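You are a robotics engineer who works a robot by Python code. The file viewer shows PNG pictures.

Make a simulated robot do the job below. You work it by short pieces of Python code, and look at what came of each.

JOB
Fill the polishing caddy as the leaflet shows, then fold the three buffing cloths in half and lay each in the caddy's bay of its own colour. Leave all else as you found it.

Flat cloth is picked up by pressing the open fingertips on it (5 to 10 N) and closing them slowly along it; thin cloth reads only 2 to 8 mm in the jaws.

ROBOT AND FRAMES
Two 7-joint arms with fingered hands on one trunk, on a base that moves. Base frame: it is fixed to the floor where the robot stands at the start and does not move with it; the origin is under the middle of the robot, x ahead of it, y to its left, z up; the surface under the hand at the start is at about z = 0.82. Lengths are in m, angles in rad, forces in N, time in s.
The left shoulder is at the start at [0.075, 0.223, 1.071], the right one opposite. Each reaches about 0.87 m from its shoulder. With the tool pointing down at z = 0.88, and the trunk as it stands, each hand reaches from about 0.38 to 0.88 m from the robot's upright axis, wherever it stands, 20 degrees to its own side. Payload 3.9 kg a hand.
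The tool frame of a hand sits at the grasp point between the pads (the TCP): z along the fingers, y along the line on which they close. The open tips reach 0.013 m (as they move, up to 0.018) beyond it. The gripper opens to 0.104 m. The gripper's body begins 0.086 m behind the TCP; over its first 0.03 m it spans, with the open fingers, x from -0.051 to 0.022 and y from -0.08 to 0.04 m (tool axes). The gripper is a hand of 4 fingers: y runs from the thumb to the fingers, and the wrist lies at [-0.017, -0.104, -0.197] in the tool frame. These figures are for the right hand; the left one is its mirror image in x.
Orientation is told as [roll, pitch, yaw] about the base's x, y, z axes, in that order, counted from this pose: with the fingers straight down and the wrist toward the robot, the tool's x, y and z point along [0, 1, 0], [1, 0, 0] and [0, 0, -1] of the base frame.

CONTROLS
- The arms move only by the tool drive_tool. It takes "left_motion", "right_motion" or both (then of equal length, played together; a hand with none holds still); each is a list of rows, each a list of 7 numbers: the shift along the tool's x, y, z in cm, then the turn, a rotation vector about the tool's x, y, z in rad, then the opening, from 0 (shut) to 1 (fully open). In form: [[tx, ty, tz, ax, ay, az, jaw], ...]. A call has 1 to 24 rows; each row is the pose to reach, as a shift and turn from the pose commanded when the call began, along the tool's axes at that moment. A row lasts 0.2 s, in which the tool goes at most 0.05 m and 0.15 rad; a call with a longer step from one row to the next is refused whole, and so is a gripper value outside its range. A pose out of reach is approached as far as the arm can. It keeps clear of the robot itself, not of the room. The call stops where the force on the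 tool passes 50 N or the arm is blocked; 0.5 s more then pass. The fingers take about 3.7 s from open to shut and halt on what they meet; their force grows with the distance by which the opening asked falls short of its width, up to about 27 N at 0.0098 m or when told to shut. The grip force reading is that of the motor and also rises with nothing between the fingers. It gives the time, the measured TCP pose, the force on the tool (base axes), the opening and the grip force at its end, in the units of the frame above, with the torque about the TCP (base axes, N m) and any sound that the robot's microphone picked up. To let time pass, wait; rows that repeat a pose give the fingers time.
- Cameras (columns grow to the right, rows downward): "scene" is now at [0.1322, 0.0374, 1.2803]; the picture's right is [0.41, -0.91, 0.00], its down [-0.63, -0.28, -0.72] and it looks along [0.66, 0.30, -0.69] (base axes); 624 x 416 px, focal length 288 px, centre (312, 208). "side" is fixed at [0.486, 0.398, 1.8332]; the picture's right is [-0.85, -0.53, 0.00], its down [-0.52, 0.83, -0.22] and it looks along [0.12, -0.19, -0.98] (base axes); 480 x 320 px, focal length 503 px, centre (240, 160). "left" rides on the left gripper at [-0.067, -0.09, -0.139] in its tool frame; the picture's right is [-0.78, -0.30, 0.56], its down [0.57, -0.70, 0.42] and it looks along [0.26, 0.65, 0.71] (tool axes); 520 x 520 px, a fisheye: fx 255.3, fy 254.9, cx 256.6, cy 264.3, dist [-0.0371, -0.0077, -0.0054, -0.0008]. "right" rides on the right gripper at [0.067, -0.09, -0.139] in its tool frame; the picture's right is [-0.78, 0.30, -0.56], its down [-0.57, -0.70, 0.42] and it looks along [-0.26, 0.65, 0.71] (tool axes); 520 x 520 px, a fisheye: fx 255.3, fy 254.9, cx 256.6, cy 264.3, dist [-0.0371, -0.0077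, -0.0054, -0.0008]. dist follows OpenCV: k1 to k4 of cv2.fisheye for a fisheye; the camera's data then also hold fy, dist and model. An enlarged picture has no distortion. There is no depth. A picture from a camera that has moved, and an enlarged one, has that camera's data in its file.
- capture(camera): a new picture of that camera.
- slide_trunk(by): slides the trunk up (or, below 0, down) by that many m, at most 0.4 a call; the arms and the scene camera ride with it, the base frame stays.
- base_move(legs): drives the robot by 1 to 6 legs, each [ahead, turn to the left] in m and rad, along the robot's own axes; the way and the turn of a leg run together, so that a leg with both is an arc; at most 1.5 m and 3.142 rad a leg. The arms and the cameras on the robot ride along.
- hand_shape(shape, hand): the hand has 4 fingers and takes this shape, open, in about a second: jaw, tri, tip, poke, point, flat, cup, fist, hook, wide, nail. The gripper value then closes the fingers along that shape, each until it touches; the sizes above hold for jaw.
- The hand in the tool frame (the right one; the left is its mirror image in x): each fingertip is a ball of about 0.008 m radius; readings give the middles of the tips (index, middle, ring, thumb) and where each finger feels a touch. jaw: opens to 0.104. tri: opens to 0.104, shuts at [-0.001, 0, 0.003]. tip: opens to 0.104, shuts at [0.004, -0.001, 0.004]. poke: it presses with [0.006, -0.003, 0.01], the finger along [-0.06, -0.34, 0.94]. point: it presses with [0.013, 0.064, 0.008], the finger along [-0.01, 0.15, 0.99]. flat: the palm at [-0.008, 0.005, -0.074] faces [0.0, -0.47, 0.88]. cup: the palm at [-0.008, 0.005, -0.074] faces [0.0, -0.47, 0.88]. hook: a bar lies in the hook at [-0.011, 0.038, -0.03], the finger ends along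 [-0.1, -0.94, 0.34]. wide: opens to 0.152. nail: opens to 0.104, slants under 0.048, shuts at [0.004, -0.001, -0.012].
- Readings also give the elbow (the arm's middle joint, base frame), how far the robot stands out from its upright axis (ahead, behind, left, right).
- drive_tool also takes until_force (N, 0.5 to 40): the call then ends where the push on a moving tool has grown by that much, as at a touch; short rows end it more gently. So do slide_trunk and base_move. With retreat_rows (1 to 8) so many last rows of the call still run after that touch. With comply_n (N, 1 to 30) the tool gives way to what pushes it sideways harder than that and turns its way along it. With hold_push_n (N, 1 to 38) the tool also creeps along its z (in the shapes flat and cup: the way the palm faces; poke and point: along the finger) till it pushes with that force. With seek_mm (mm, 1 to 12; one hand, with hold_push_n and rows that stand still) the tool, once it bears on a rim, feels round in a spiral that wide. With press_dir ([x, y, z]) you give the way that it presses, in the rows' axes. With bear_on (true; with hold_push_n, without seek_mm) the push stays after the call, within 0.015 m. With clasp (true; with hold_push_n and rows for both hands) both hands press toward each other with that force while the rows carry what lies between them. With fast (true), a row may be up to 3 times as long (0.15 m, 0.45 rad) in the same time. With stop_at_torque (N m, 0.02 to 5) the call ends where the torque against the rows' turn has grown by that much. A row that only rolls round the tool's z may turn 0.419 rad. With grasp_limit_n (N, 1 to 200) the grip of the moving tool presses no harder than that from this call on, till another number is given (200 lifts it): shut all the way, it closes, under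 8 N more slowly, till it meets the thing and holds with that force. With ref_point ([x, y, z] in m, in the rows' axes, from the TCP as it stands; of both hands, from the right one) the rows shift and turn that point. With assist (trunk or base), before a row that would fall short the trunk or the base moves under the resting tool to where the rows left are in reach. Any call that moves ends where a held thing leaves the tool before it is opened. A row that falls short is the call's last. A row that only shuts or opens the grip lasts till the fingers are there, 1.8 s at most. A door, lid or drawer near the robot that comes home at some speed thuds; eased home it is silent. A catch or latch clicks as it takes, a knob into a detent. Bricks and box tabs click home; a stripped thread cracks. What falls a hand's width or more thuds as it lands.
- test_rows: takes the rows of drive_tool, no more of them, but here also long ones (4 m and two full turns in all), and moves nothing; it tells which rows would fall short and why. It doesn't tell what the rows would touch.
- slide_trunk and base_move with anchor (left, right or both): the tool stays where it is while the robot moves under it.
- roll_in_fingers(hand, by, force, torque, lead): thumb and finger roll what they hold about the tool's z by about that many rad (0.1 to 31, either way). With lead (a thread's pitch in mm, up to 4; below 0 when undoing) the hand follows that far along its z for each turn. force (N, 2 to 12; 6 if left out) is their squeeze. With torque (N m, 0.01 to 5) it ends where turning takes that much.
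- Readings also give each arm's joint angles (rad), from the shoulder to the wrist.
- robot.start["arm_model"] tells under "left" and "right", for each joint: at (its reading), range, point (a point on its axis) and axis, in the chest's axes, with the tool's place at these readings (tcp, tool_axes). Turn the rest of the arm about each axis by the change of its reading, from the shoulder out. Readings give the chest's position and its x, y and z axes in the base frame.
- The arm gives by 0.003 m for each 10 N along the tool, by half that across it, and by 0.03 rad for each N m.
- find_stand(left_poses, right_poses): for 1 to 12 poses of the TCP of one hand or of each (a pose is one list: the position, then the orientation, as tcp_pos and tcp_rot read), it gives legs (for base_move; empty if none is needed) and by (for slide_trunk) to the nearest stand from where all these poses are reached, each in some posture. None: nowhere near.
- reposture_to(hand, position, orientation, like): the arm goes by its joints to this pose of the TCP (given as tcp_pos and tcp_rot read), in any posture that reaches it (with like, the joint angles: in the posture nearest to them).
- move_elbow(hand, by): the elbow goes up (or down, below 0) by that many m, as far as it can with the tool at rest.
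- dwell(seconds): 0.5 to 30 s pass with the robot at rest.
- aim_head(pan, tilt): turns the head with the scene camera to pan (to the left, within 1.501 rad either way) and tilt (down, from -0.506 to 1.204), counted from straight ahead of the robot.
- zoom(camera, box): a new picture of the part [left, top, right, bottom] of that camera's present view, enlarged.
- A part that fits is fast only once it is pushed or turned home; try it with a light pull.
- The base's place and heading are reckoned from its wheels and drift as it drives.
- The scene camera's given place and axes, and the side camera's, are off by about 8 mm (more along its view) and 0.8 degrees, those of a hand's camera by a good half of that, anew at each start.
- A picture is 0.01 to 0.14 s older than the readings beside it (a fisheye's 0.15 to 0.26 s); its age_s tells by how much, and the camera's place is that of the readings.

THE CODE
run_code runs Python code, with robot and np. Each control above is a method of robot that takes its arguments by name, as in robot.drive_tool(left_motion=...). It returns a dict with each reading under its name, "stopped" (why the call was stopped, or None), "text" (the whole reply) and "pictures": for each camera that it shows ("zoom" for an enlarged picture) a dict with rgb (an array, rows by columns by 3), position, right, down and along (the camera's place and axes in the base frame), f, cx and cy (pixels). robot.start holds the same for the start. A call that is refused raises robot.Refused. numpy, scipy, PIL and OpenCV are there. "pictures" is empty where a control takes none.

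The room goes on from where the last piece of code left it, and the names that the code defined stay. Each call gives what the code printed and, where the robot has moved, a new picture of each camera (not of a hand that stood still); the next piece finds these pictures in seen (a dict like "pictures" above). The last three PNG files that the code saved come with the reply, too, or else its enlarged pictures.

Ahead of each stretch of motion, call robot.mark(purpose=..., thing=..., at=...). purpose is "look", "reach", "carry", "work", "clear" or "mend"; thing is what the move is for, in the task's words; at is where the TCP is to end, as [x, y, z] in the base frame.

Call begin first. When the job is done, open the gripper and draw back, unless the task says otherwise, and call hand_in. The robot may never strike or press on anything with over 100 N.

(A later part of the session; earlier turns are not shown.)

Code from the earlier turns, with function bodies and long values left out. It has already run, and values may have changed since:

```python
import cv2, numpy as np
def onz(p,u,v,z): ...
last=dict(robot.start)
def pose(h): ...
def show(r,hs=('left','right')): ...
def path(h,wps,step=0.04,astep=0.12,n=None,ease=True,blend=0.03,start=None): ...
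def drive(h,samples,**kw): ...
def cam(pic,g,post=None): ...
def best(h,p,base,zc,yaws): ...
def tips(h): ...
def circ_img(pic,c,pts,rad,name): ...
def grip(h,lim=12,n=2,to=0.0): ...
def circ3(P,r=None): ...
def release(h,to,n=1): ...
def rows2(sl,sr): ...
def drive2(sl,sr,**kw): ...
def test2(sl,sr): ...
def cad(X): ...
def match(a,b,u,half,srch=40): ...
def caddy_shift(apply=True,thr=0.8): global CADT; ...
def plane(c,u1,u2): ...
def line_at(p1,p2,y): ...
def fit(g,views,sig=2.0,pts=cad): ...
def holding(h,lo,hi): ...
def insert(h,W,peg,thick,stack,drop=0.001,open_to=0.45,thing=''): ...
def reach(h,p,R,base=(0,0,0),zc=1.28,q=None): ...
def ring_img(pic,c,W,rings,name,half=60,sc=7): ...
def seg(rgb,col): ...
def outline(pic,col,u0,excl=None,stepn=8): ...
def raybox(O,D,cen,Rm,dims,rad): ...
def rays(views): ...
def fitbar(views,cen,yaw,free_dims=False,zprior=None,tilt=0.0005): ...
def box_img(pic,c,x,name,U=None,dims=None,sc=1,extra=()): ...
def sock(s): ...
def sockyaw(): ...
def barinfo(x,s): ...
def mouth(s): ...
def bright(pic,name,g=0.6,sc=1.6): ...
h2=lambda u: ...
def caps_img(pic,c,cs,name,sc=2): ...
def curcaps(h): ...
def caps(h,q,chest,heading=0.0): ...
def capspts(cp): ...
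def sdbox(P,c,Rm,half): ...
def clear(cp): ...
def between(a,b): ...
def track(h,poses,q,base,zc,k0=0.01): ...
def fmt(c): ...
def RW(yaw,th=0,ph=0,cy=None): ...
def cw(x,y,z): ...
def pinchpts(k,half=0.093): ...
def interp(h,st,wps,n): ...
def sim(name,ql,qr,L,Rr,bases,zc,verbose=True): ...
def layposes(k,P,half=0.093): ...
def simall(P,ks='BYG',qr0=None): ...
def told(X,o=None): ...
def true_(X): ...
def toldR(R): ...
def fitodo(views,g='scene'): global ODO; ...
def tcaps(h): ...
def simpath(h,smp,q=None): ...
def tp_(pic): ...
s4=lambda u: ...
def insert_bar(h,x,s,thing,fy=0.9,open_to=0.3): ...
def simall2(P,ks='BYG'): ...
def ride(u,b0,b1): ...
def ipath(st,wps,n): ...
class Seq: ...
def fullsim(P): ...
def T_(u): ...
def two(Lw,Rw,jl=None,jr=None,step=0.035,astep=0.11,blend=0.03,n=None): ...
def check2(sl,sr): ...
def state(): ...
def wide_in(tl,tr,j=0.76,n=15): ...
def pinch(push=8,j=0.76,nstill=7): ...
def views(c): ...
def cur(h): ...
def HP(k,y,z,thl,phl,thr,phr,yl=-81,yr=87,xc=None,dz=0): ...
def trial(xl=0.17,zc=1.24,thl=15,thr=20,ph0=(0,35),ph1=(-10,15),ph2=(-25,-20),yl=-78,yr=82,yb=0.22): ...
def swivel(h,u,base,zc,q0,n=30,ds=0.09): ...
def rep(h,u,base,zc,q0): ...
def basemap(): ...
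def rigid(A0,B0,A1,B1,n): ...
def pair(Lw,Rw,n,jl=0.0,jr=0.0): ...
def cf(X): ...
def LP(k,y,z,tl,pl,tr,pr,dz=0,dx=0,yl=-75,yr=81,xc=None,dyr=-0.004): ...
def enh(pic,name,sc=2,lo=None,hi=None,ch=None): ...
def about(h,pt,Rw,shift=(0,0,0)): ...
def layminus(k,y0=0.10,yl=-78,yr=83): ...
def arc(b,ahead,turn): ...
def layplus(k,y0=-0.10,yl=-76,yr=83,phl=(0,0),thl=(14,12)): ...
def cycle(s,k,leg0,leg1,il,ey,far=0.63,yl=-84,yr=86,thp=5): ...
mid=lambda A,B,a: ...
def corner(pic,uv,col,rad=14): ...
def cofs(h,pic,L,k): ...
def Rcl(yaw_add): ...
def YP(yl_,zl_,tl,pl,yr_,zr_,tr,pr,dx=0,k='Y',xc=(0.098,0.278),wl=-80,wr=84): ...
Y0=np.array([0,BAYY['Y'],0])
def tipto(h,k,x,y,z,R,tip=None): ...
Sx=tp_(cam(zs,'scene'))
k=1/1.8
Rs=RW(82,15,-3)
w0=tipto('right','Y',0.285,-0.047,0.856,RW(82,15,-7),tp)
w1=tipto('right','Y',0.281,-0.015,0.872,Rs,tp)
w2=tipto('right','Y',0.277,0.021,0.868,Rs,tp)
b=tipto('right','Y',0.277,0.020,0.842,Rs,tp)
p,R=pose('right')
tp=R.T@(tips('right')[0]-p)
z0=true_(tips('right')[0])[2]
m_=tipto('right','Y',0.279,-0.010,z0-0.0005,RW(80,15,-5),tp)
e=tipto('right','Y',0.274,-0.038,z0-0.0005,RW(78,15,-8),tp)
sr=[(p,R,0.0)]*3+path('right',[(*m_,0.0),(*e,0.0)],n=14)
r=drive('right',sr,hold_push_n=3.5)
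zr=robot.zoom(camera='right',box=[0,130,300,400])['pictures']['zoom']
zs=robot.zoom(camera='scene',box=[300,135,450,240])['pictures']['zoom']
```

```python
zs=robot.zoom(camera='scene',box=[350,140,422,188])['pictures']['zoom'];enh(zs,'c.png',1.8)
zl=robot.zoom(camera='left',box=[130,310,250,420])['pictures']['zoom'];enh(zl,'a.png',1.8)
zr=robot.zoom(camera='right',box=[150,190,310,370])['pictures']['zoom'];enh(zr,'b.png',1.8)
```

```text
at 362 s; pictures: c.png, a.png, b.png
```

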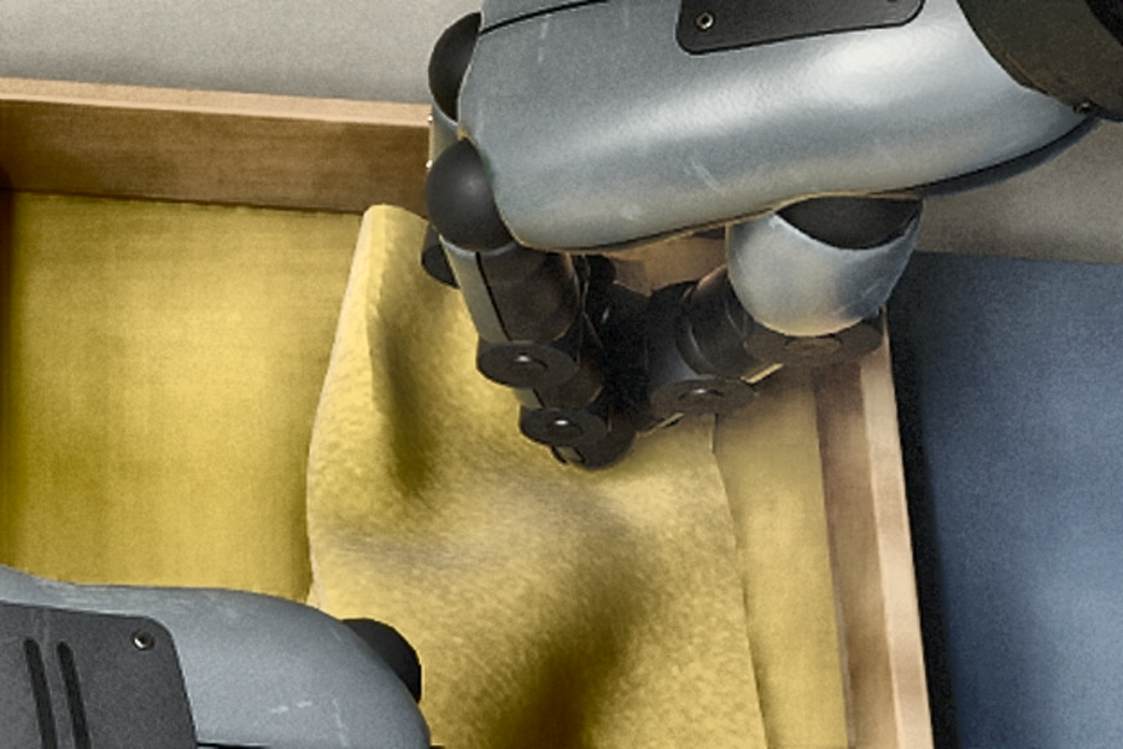

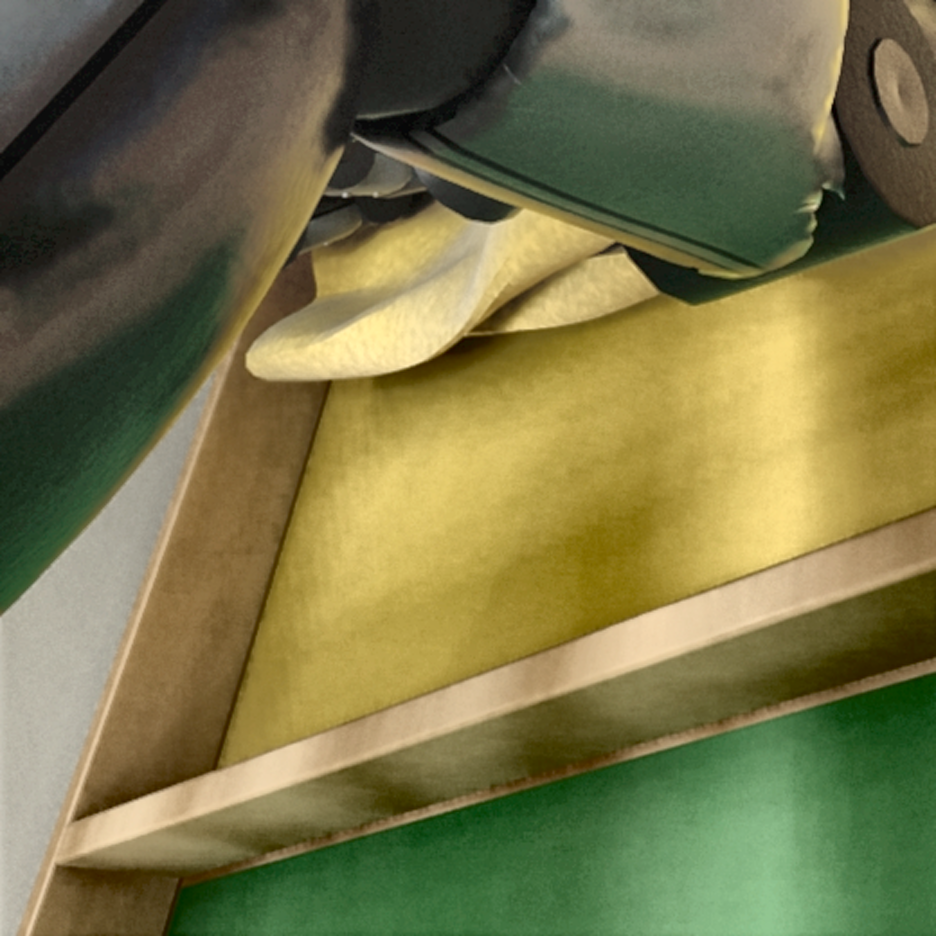

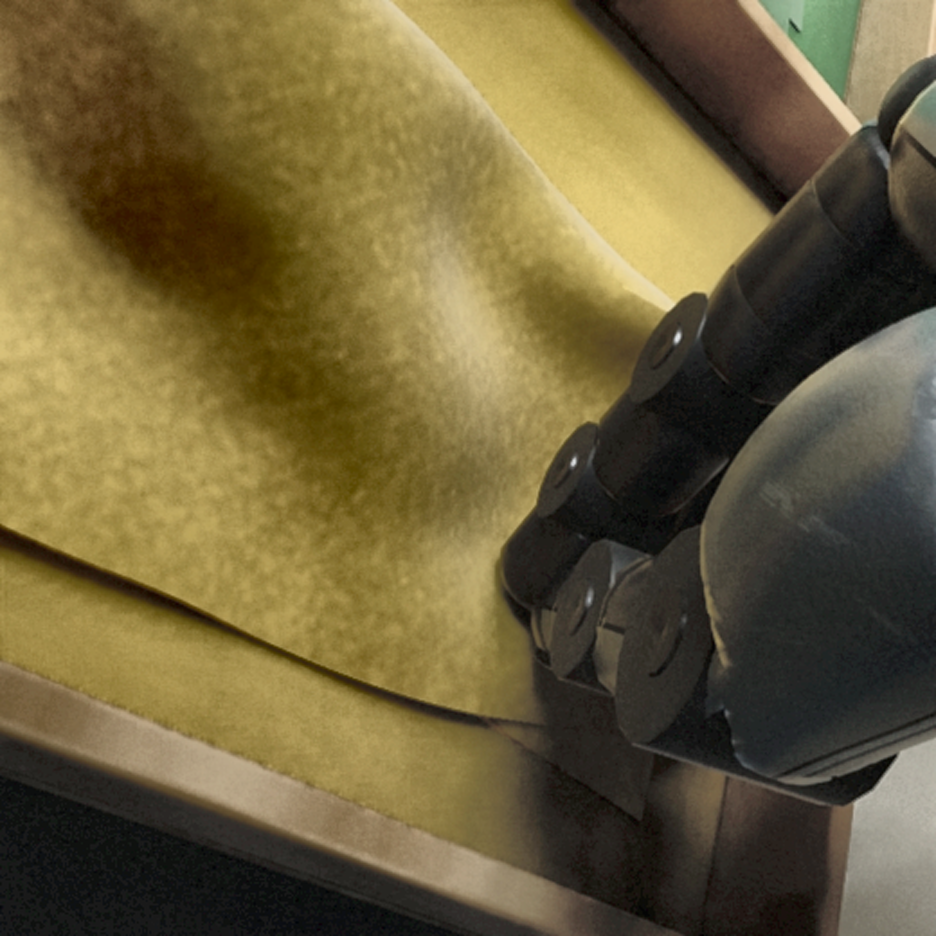

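```python
p,R=pose('right');tp=R.T@(tips('right')[0]-p);z0=true_(tips('right')[0])[2]
e=tipto('right','Y',0.279,0.003,z0-0.0005,RW(80,15,-3),tp)
robot.mark(purpose='mend',thing='yellow buffing cloth (unroll the tuck)',at=list(np.round(tipto('right','Y',0.275,0.05,z0,RW(84,15,4),tp)[0],3)))
sr=path('right',[(*e,0.0)],n=10)
r=drive('right',sr,hold_push_n=3.5);show(r);print([cf(true_(t))-Y0 for t in tips('right')])
zs=robot.zoom(camera='scene',box=[335,135,425,195])['pictures']['zoom'];enh(zs,'c.png',1.8)
zl=robot.zoom(camera='left',box=[130,310,250,420])['pictures']['zoom'];enh(zl,'a.png',1.8)
```

```text
t 364.7 stopped: None
  left pos [0.6936, 0.0889, 0.8548] rot [0.134, -0.236, -1.444] F [-0.1, 0.3, 0.1] T [0.03, -0.03, -0.01] gap 0.0007 gf 26.9
  right pos [0.881, 0.0453, 0.8424] rot [-0.268, 0.01, 1.351] F [0.3, -1.6, 4.4] T [-0.09, 0.08, 0.04] gap 0.0 gf 26.7
[array([0.2795, 0.0013, 0.8371]), array([ 0.2959, -0.0053,  0.8425]), array([ 0.296 , -0.0075,  0.9121]), array([ 0.2846, -0.0049,  0.8422])]
at 365 s; pictures: scene, right, side, c.png, a.png
```

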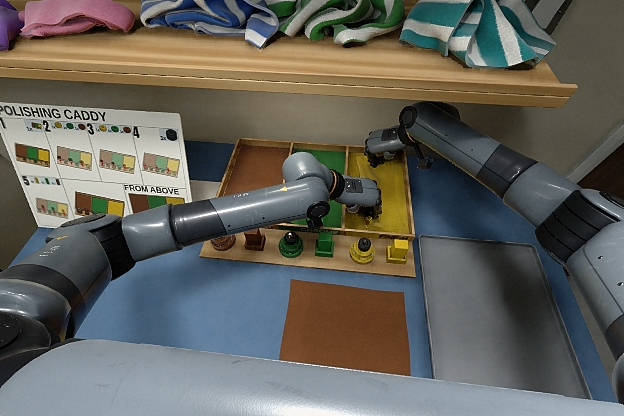

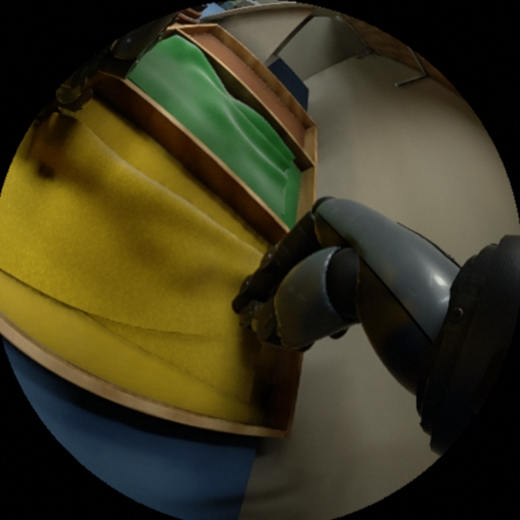

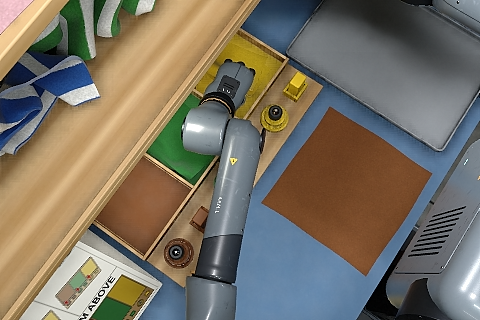

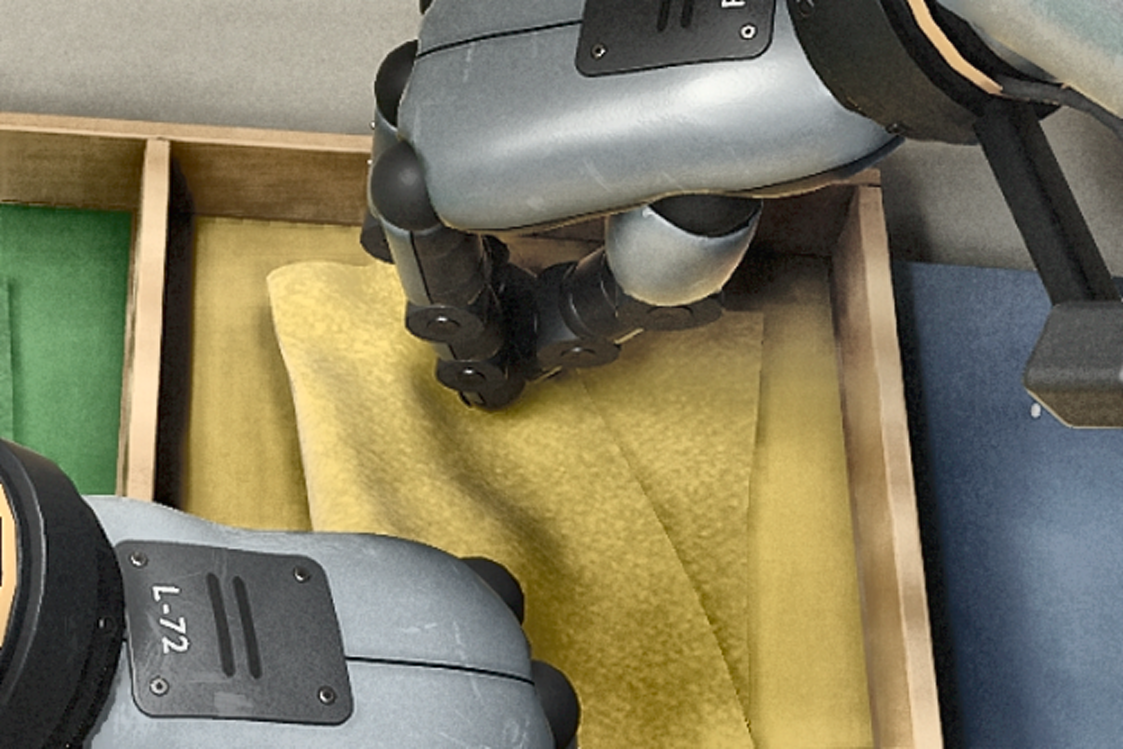

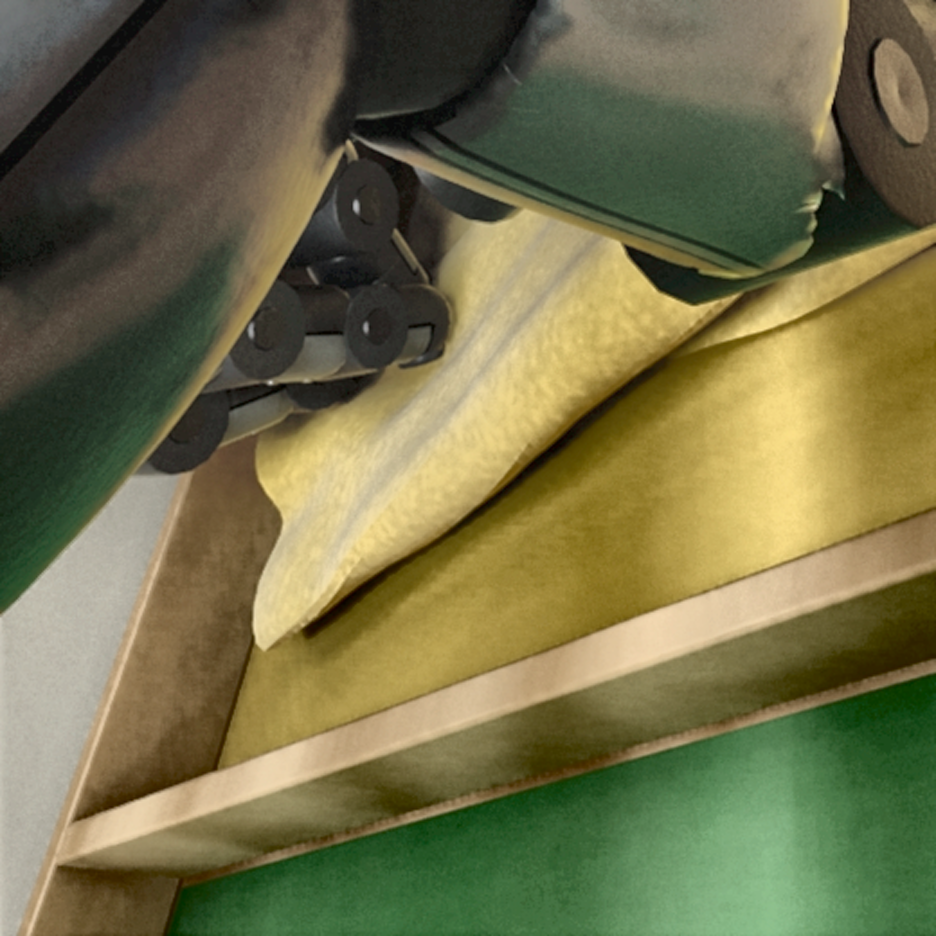

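```python
p,R=pose('right');tp=R.T@(tips('right')[0]-p);z0=true_(tips('right')[0])[2]
Re=RW(84,16,4);e=tipto('right','Y',0.274,0.046,z0,Re,tp)
sr=path('right',[(*e,0.0)],n=10)
if check2([(*pose('left'),0.0)]*len(sr),sr):
    r=drive('right',sr,hold_push_n=3.5);show(r);print([cf(true_(t))-Y0 for t in tips('right')])
    zs=robot.zoom(camera='scene',box=[335,135,425,195])['pictures']['zoom'];enh(zs,'c.png',1.8)
    zl=robot.zoom(camera='left',box=[120,310,260,440])['pictures']['zoom'];enh(zl,'a.png',1.8)
    zr=robot.zoom(camera='right',box=[60,200,320,460])['pictures']['zoom'];enh(zr,'b.png',1.8)
```

```text
model    err 0.000 0.000 marg 0.72 0.90 Lrow 0.041(cam) Lwalls 0.009(thumb) Rshelf 0.056(elbow) Rwalls 0.001(fing)
      [ 0.67  0.63 -1.1   1.8   1.   -0.63 -0.32] [ 0.95  0.5  -0.93  1.02  1.61 -0.82 -1.21]
10 every row is in reach
t 367.0 stopped: None
  left pos [0.6937, 0.0888, 0.8548] rot [0.134, -0.236, -1.444] F [-0.1, 0.2, 0.0] T [0.02, -0.03, 0.0] gap 0.0007 gf 27.1
  right pos [0.878, 0.0898, 0.8417] rot [-0.273, -0.096, 1.417] F [0.7, -2.4, 3.6] T [-0.07, 0.06, 0.04] gap 0.0 gf 27.0
[array([0.2743, 0.046 , 0.8363]), array([0.2908, 0.0397, 0.8418]), array([0.29  , 0.0303, 0.9108]), array([0.2795, 0.0394, 0.8413])]
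at 368 s; pictures: scene, right, side, c.png, a.png, b.png
```

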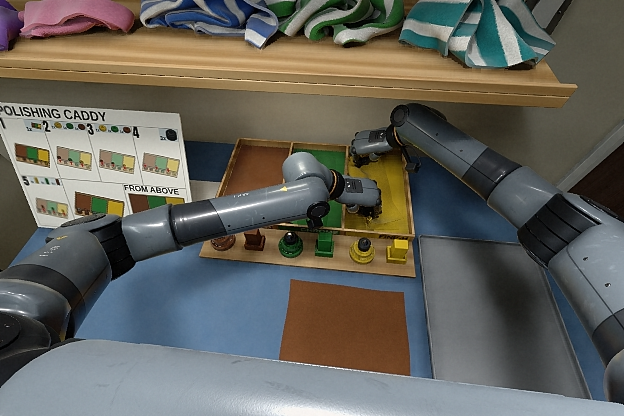

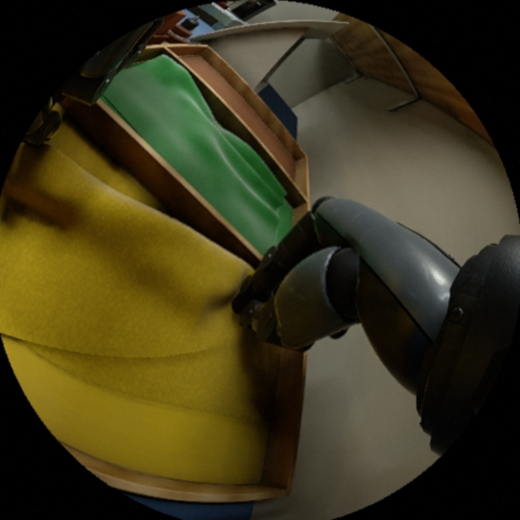

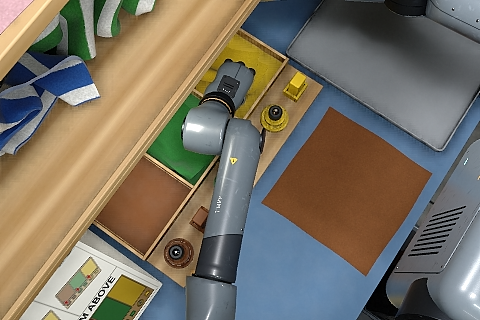

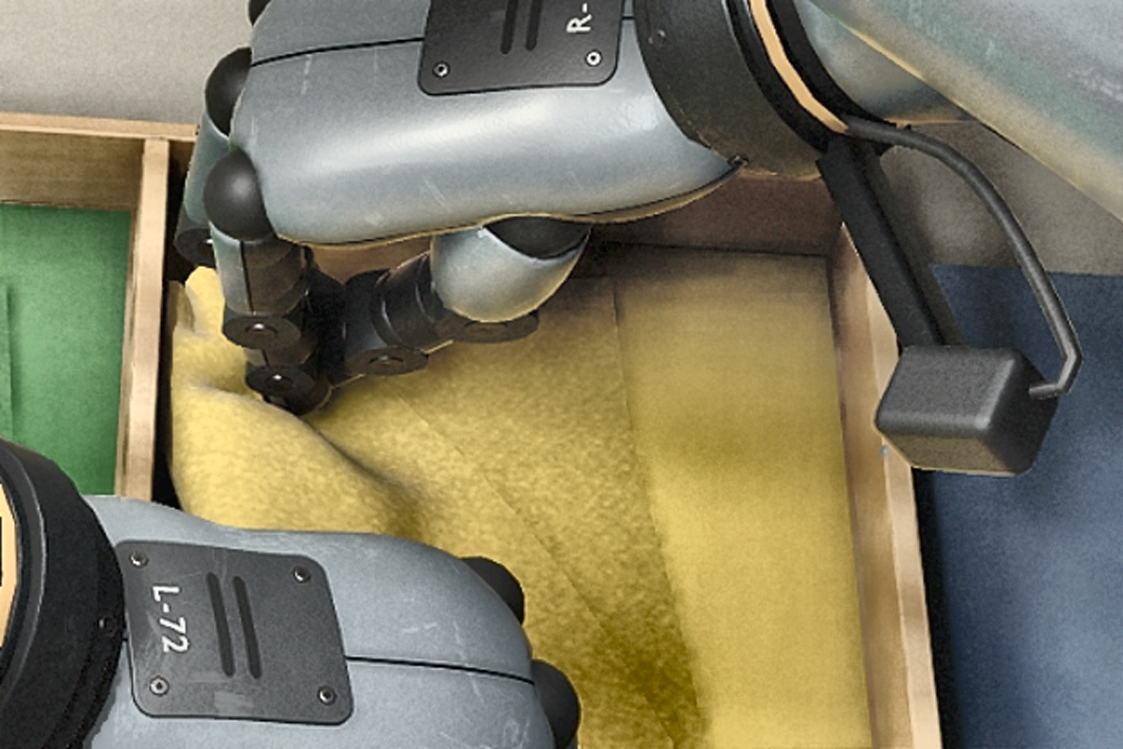

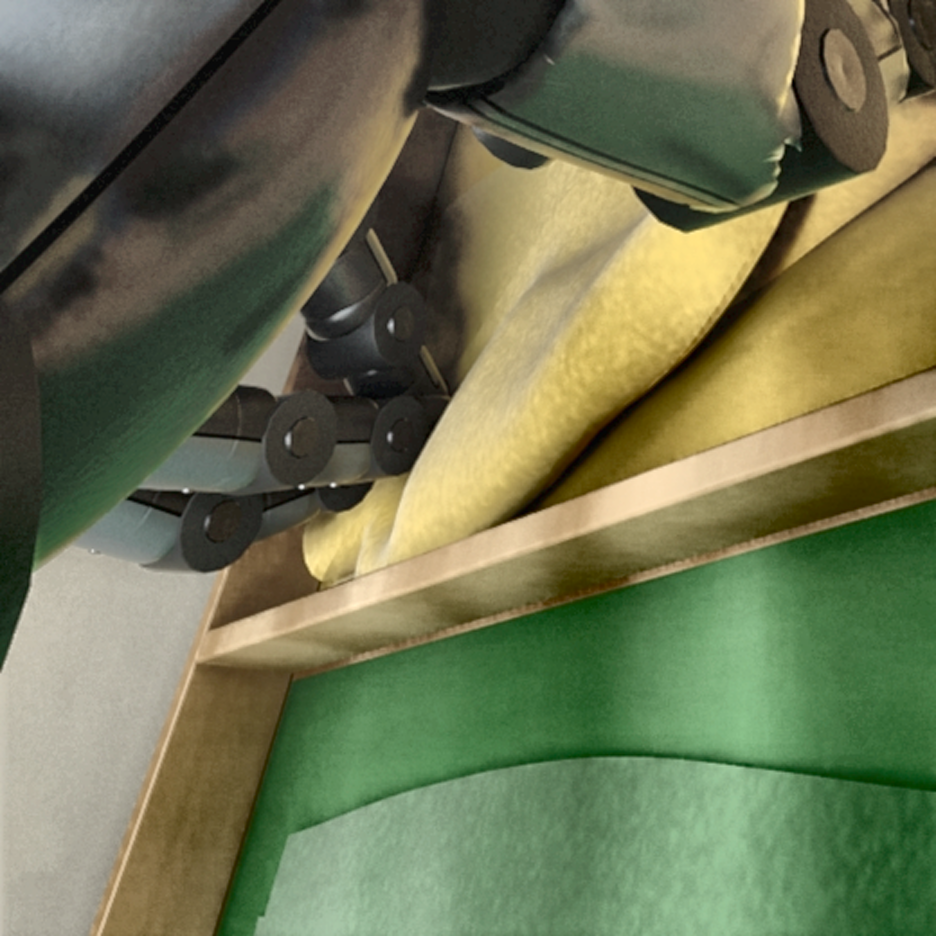

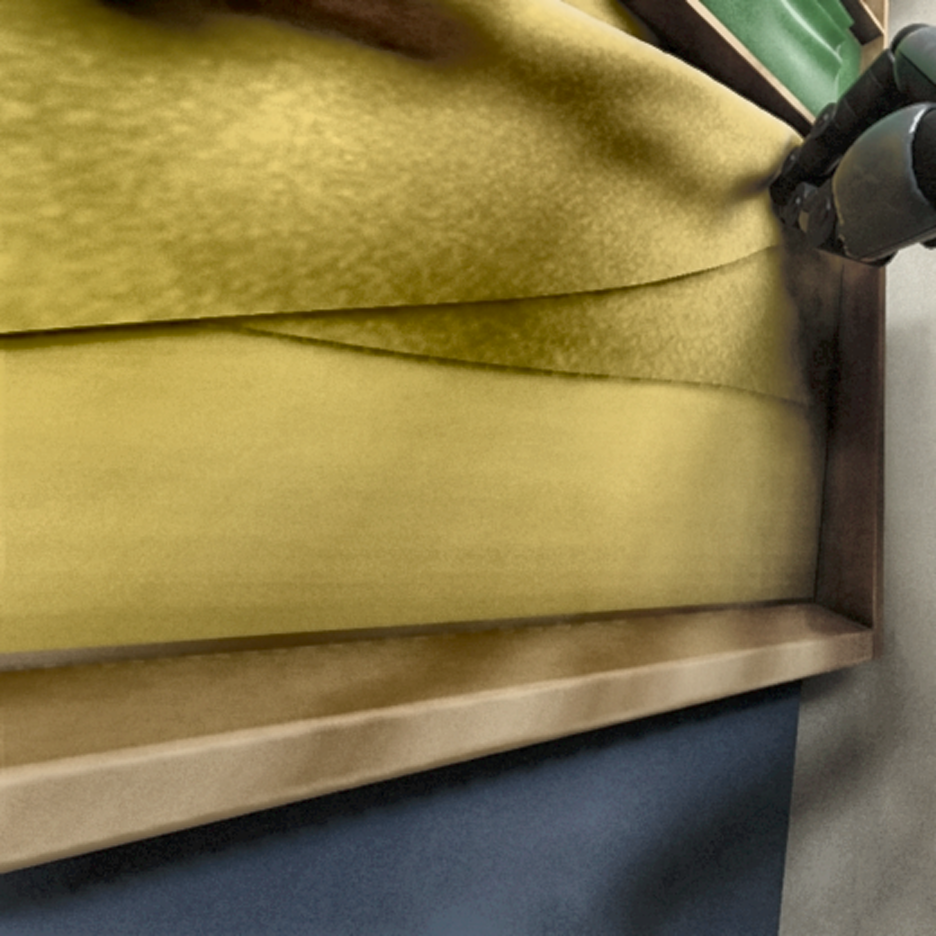

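```python
p,R=pose('right');tp=R.T@(tips('right')[0]-p)
Rs=RW(82,15,-3)
w0=tipto('right','Y',0.273,0.045,0.862,RW(84,16,4),tp);w1=tipto('right','Y',0.278,0.02,0.878,Rs,tp);w2=tipto('right','Y',0.284,-0.012,0.872,Rs,tp)
sr=path('right',[(*w0,0.0),(*w1,0.0),(*w2,0.0)],step=0.016,blend=0.012)
if check2([(*pose('left'),0.0)]*len(sr),sr):
    robot.mark(purpose='mend',thing='yellow buffing cloth (bottom corner)',at=list(np.round(tipto('right','Y',0.284,-0.012,0.838,Rs,tp)[0],3)))
    r=drive('right',sr);show(r,('right',))
    zs=robot.zoom(camera='scene',box=[335,135,425,195])['pictures']['zoom'];enh(zs,'c.png',1.8)
    zl=robot.zoom(camera='left',box=[120,310,260,440])['pictures']['zoom'];enh(zl,'a.png',1.8)
    zr=robot.zoom(camera='right',box=[100,200,300,420])['pictures']['zoom'];enh(zr,'b.png',1.8)
```

```text
model    err 0.000 0.000 marg 0.72 0.92 Lrow 0.041(cam) Lwalls 0.009(thumb) Rshelf 0.036(elbow) Rwalls 0.009(thumb)
      [ 0.67  0.63 -1.1   1.8   1.   -0.63 -0.32] [ 0.99  0.62 -0.95  1.1   1.56 -0.91 -1.1 ]
7 every row is in reach
t 372.1 stopped: None
  right pos [0.8852, 0.0335, 0.8769] rot [-0.262, 0.014, 1.389] F [0.7, -0.1, 0.7] T [-0.04, 0.08, 0.04] gap 0.0 gf 2.5
at 372 s; pictures: scene, right, side, c.png, a.png, b.png
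```

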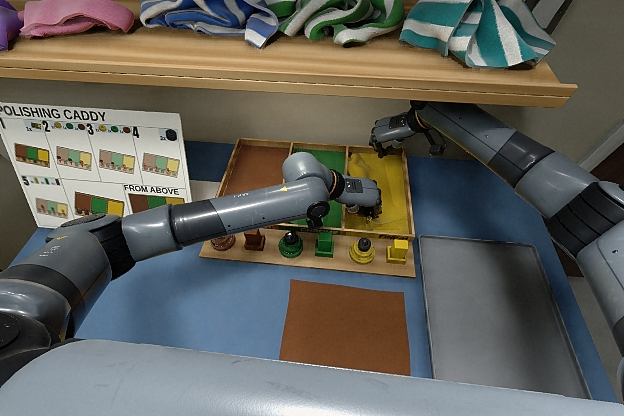

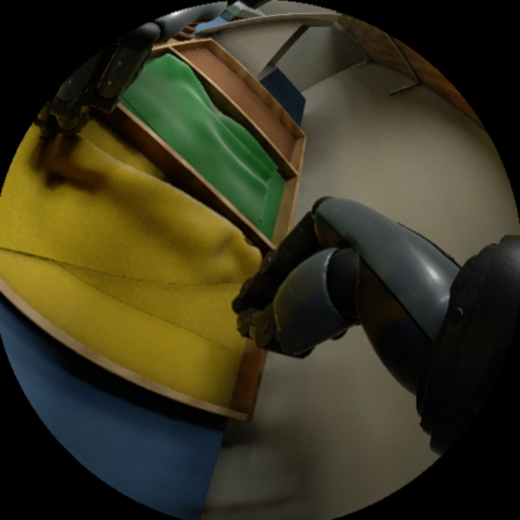

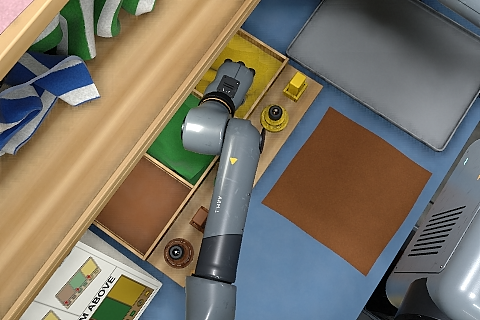

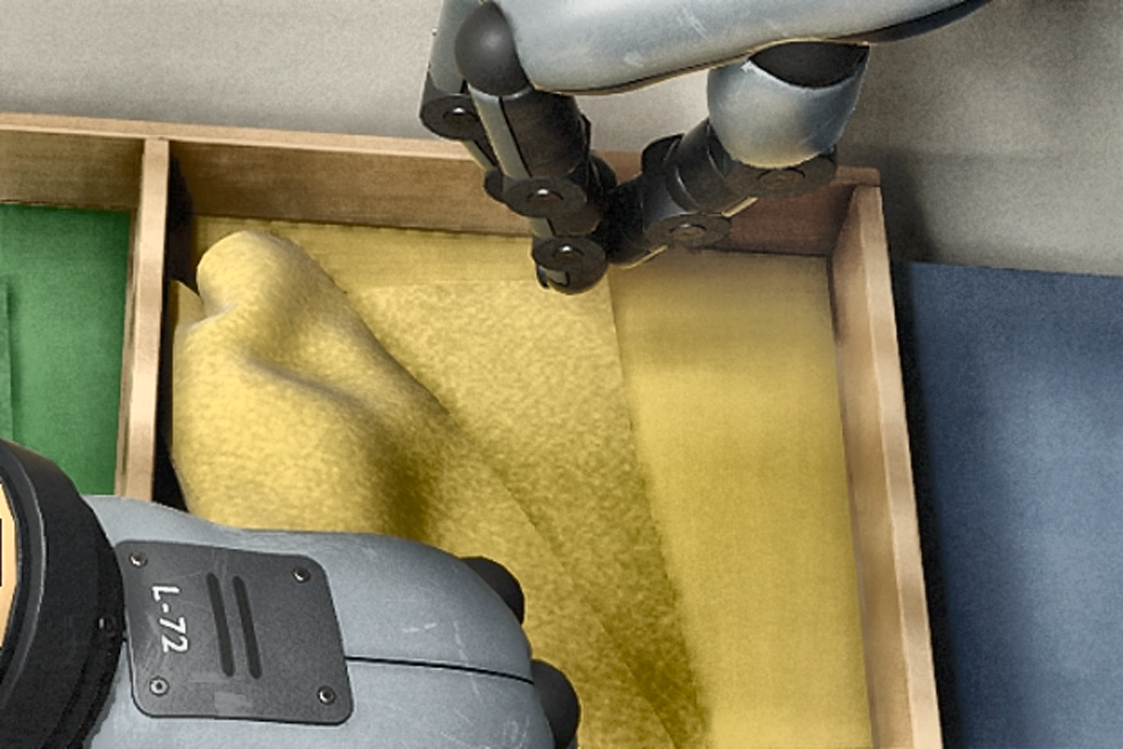

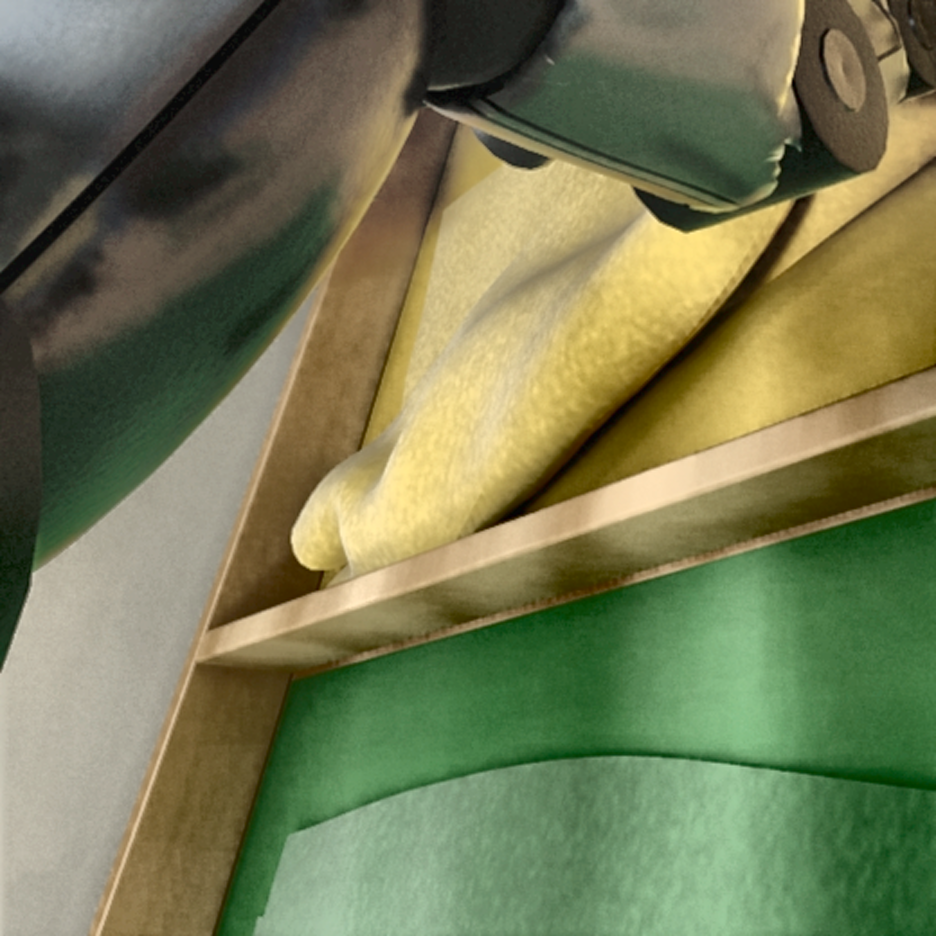

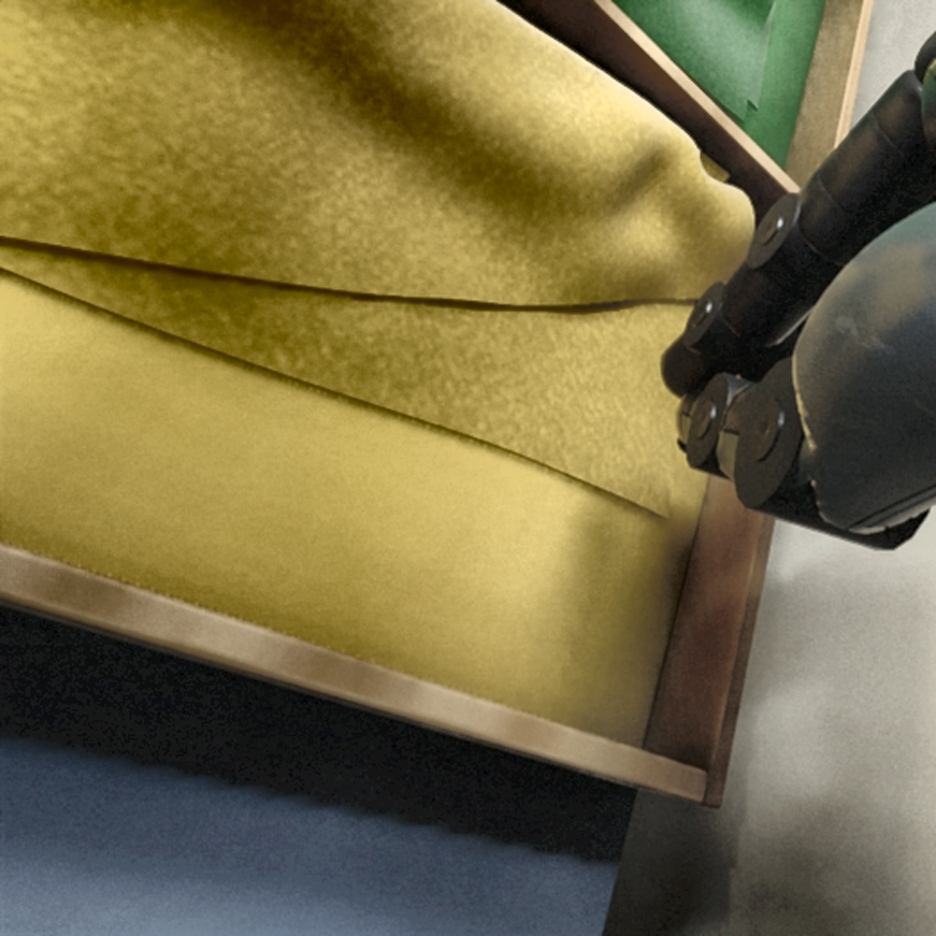

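```python
Rq=tp_(cam(zr,'right'));k=1/1.8
print('FL',cf(onz(Rq,668*k,517*k,0.832))-Y0,cf(onz(Rq,500*k,445*k,0.832))-Y0,cf(onz(Rq,200*k,340*k,0.832))-Y0,'top',cf(onz(Rq,690*k,299*k,0.834))-Y0,cf(onz(Rq,500*k,304*k,0.834))-Y0)
p,R=pose('right');tp=R.T@(tips('right')[0]-p);print(tp)
b=tipto('right','Y',0.285,-0.013,0.8385,Rs,tp)
r=drive('right',path('right',[(*b,0.0)],step=0.016))
p,R=pose('right');tp=R.T@(tips('right')[0]-p);print(tp,last['right_force'],cf(true_(tips('right')[0]))-Y0)
b=tipto('right','Y',0.285,-0.013,0.8375,Rs,tp);e=tipto('right','Y',0.283,-0.050,0.8375,RW(82,15,-9),tp)
sr=[(*b,0.0)]*3+path('right',[(*e,0.0)],n=9,start=(*b,0.0))
r=drive('right',sr,hold_push_n=3);show(r,('right',));print([cf(true_(t))-Y0 for t in tips('right')])
zs=robot.zoom(camera='scene',box=[335,135,425,195])['pictures']['zoom'];enh(zs,'c.png',1.8)
zl=robot.zoom(camera='left',box=[120,310,260,440])['pictures']['zoom'];enh(zl,'a.png',1.8)
zr=robot.zoom(camera='right',box=[130,150,330,350])['pictures']['zoom'];enh(zr,'b.png',1.8)
```

```text
FL [ 0.3204 -0.0269  0.832 ] [ 0.2658 -0.0311  0.832 ] [ 0.2015 -0.04    0.832 ] top [0.3042 0.0339 0.834 ] [ 0.25  -0.002  0.834]
[0.0068 0.0039 0.0041]
[0.0069 0.0023 0.0037] [0.3, 0.3, 0.4] [ 0.2849 -0.0142  0.8391]
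t 376.4 stopped: None
  right pos [0.8821, -0.0046, 0.8428] rot [-0.277, 0.122, 1.381] F [0.2, 0.8, 2.8] T [-0.05, 0.13, 0.03] gap 0.0 gf 27.1
[array([ 0.2833, -0.0505,  0.8369]), array([ 0.2996, -0.0539,  0.8426]), array([ 0.3002, -0.0506,  0.9135]), array([ 0.2897, -0.056 ,  0.8427])]
at 378 s; pictures: scene, right, side, c.png, a.png, b.png
```

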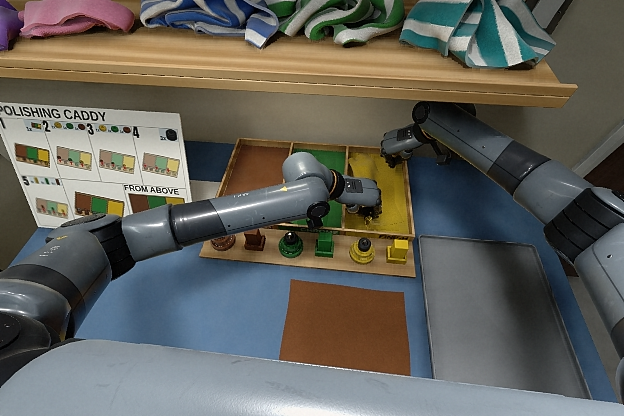

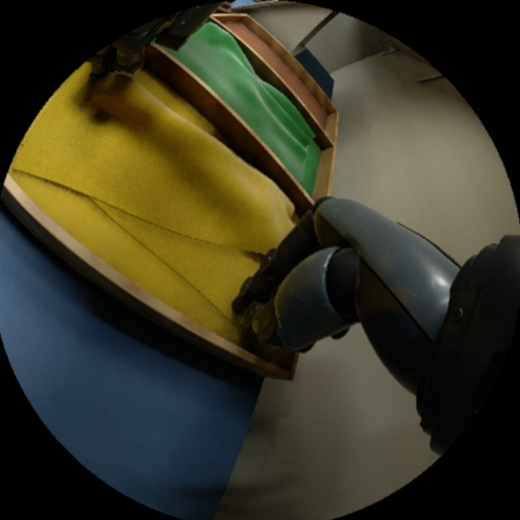

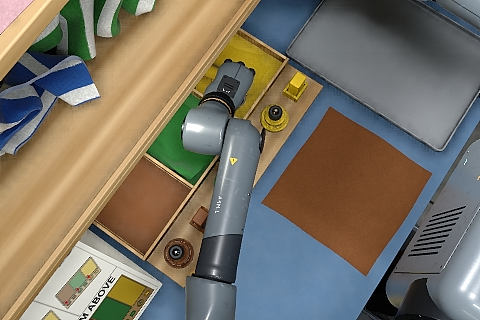

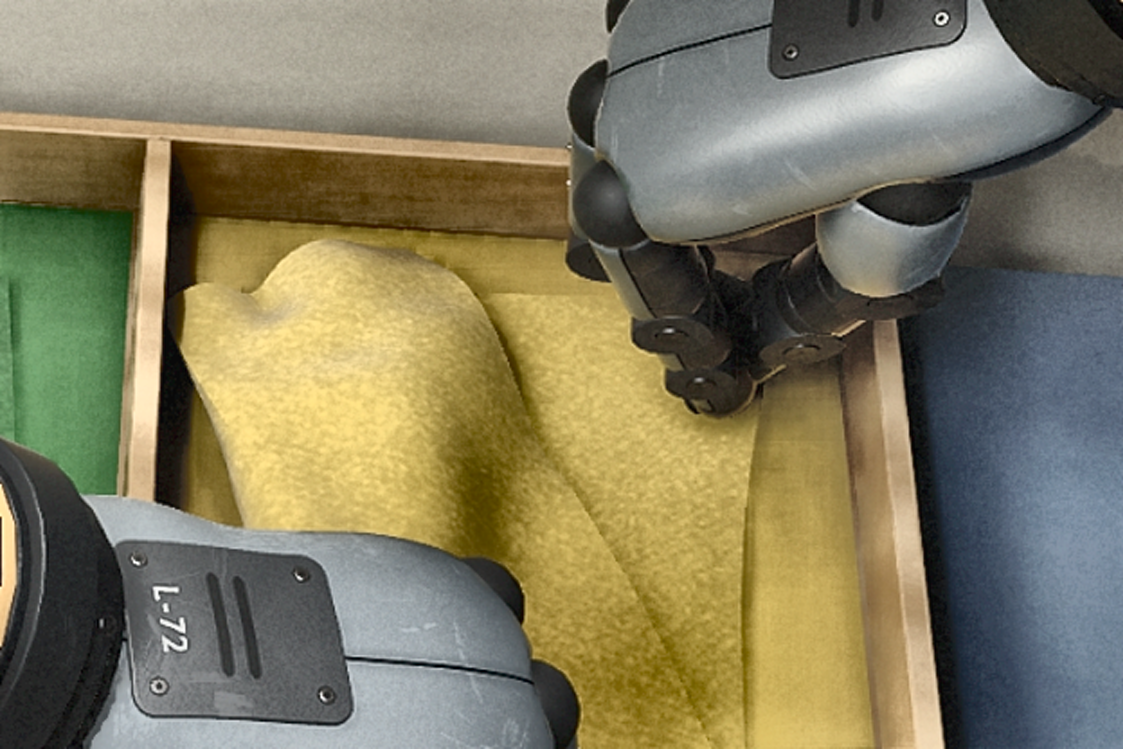

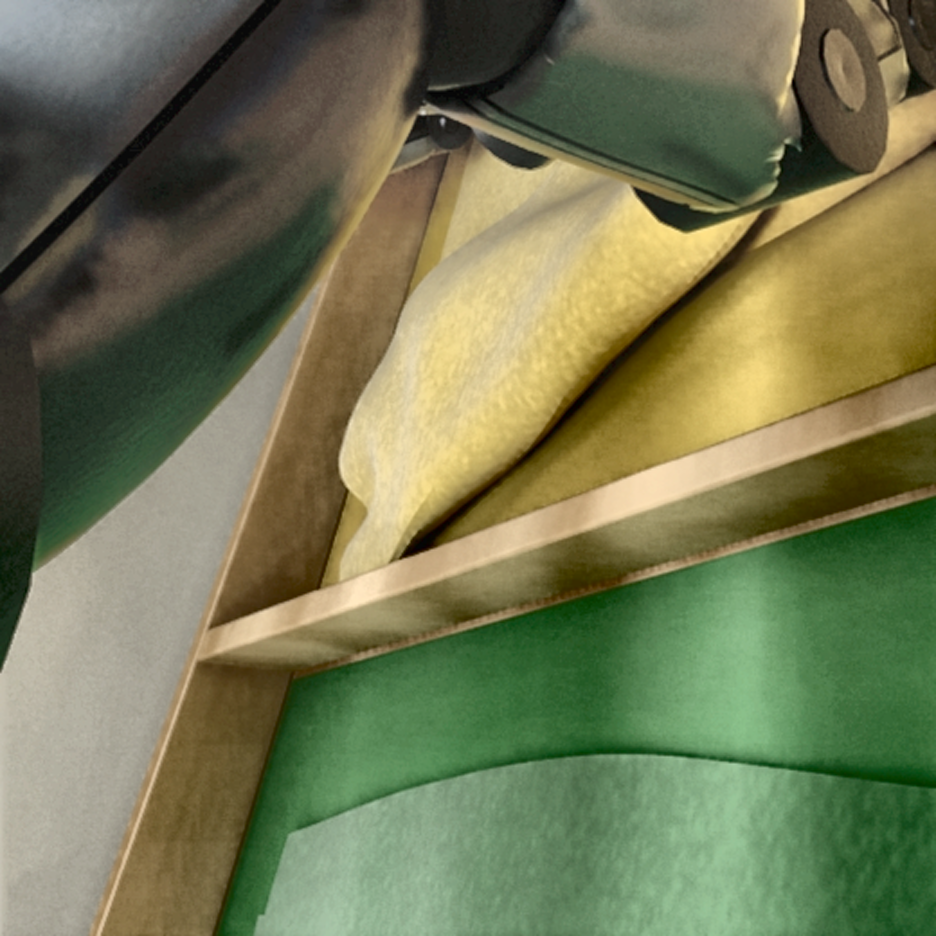

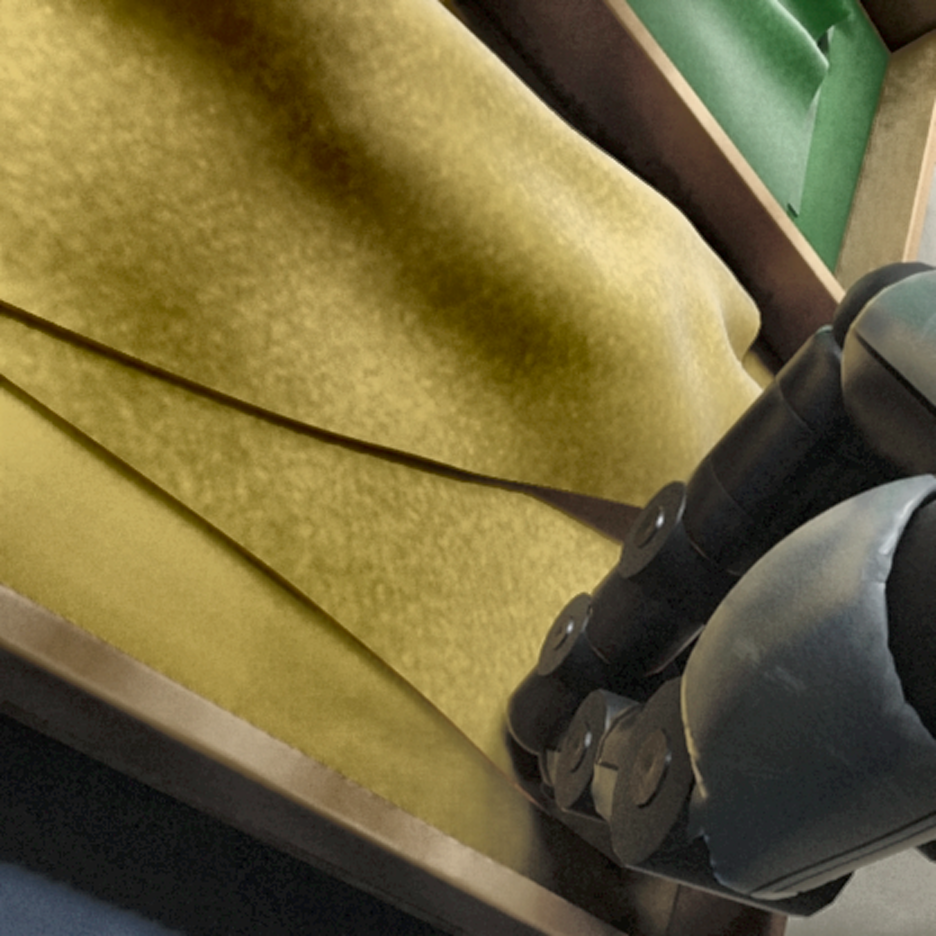

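```python
Rq=tp_(cam(zr,'right'));k=1/1.8
print('top hem',[cf(onz(Rq,u_*k,v_*k,0.834))-Y0 for u_,v_ in((10,305),(200,390),(400,457),(520,487))])
p,R=pose('right');tp=R.T@(tips('right')[0]-p);Rs=RW(86,12,-3)
w0=tipto('right','Y',0.281,-0.047,0.853,RW(83,14,-7),tp);w1=tipto('right','Y',0.256,-0.02,0.866,Rs,tp);w2=tipto('right','Y',0.238,-0.006,0.856,Rs,tp);b=tipto('right','Y',0.238,-0.006,0.8392,Rs,tp)
e=tipto('right','Y',0.237,-0.026,0.8392,Rs,tp)
sr=path('right',[(*w0,0.0),(*w1,0.0),(*w2,0.0),(*b,0.0)],step=0.014,blend=0.01)
s2=path('right',[(*e,0.0)],n=6,start=(*b,0.0))
ok=check2([(*pose('left'),0.0)]*len(sr+s2),sr+s2)
```

```text
top hem [array([ 0.1794, -0.0429,  0.834 ]), array([ 0.2043, -0.0362,  0.834 ]), array([ 0.2364, -0.0237,  0.834 ]), array([ 0.2602, -0.0123,  0.834 ])]
model    err 0.000 0.000 marg 0.72 1.01 Lrow 0.041(cam) Lwalls 0.009(thumb) Rshelf 0.043(elbow) Rwalls 0.002(fing)
      [ 0.67  0.63 -1.1   1.8   1.   -0.63 -0.32] [ 0.88  0.69 -0.93  1.24  1.54 -0.95 -1.12]
14 every row is in reach
at 380 s; pictures: scene, side
```

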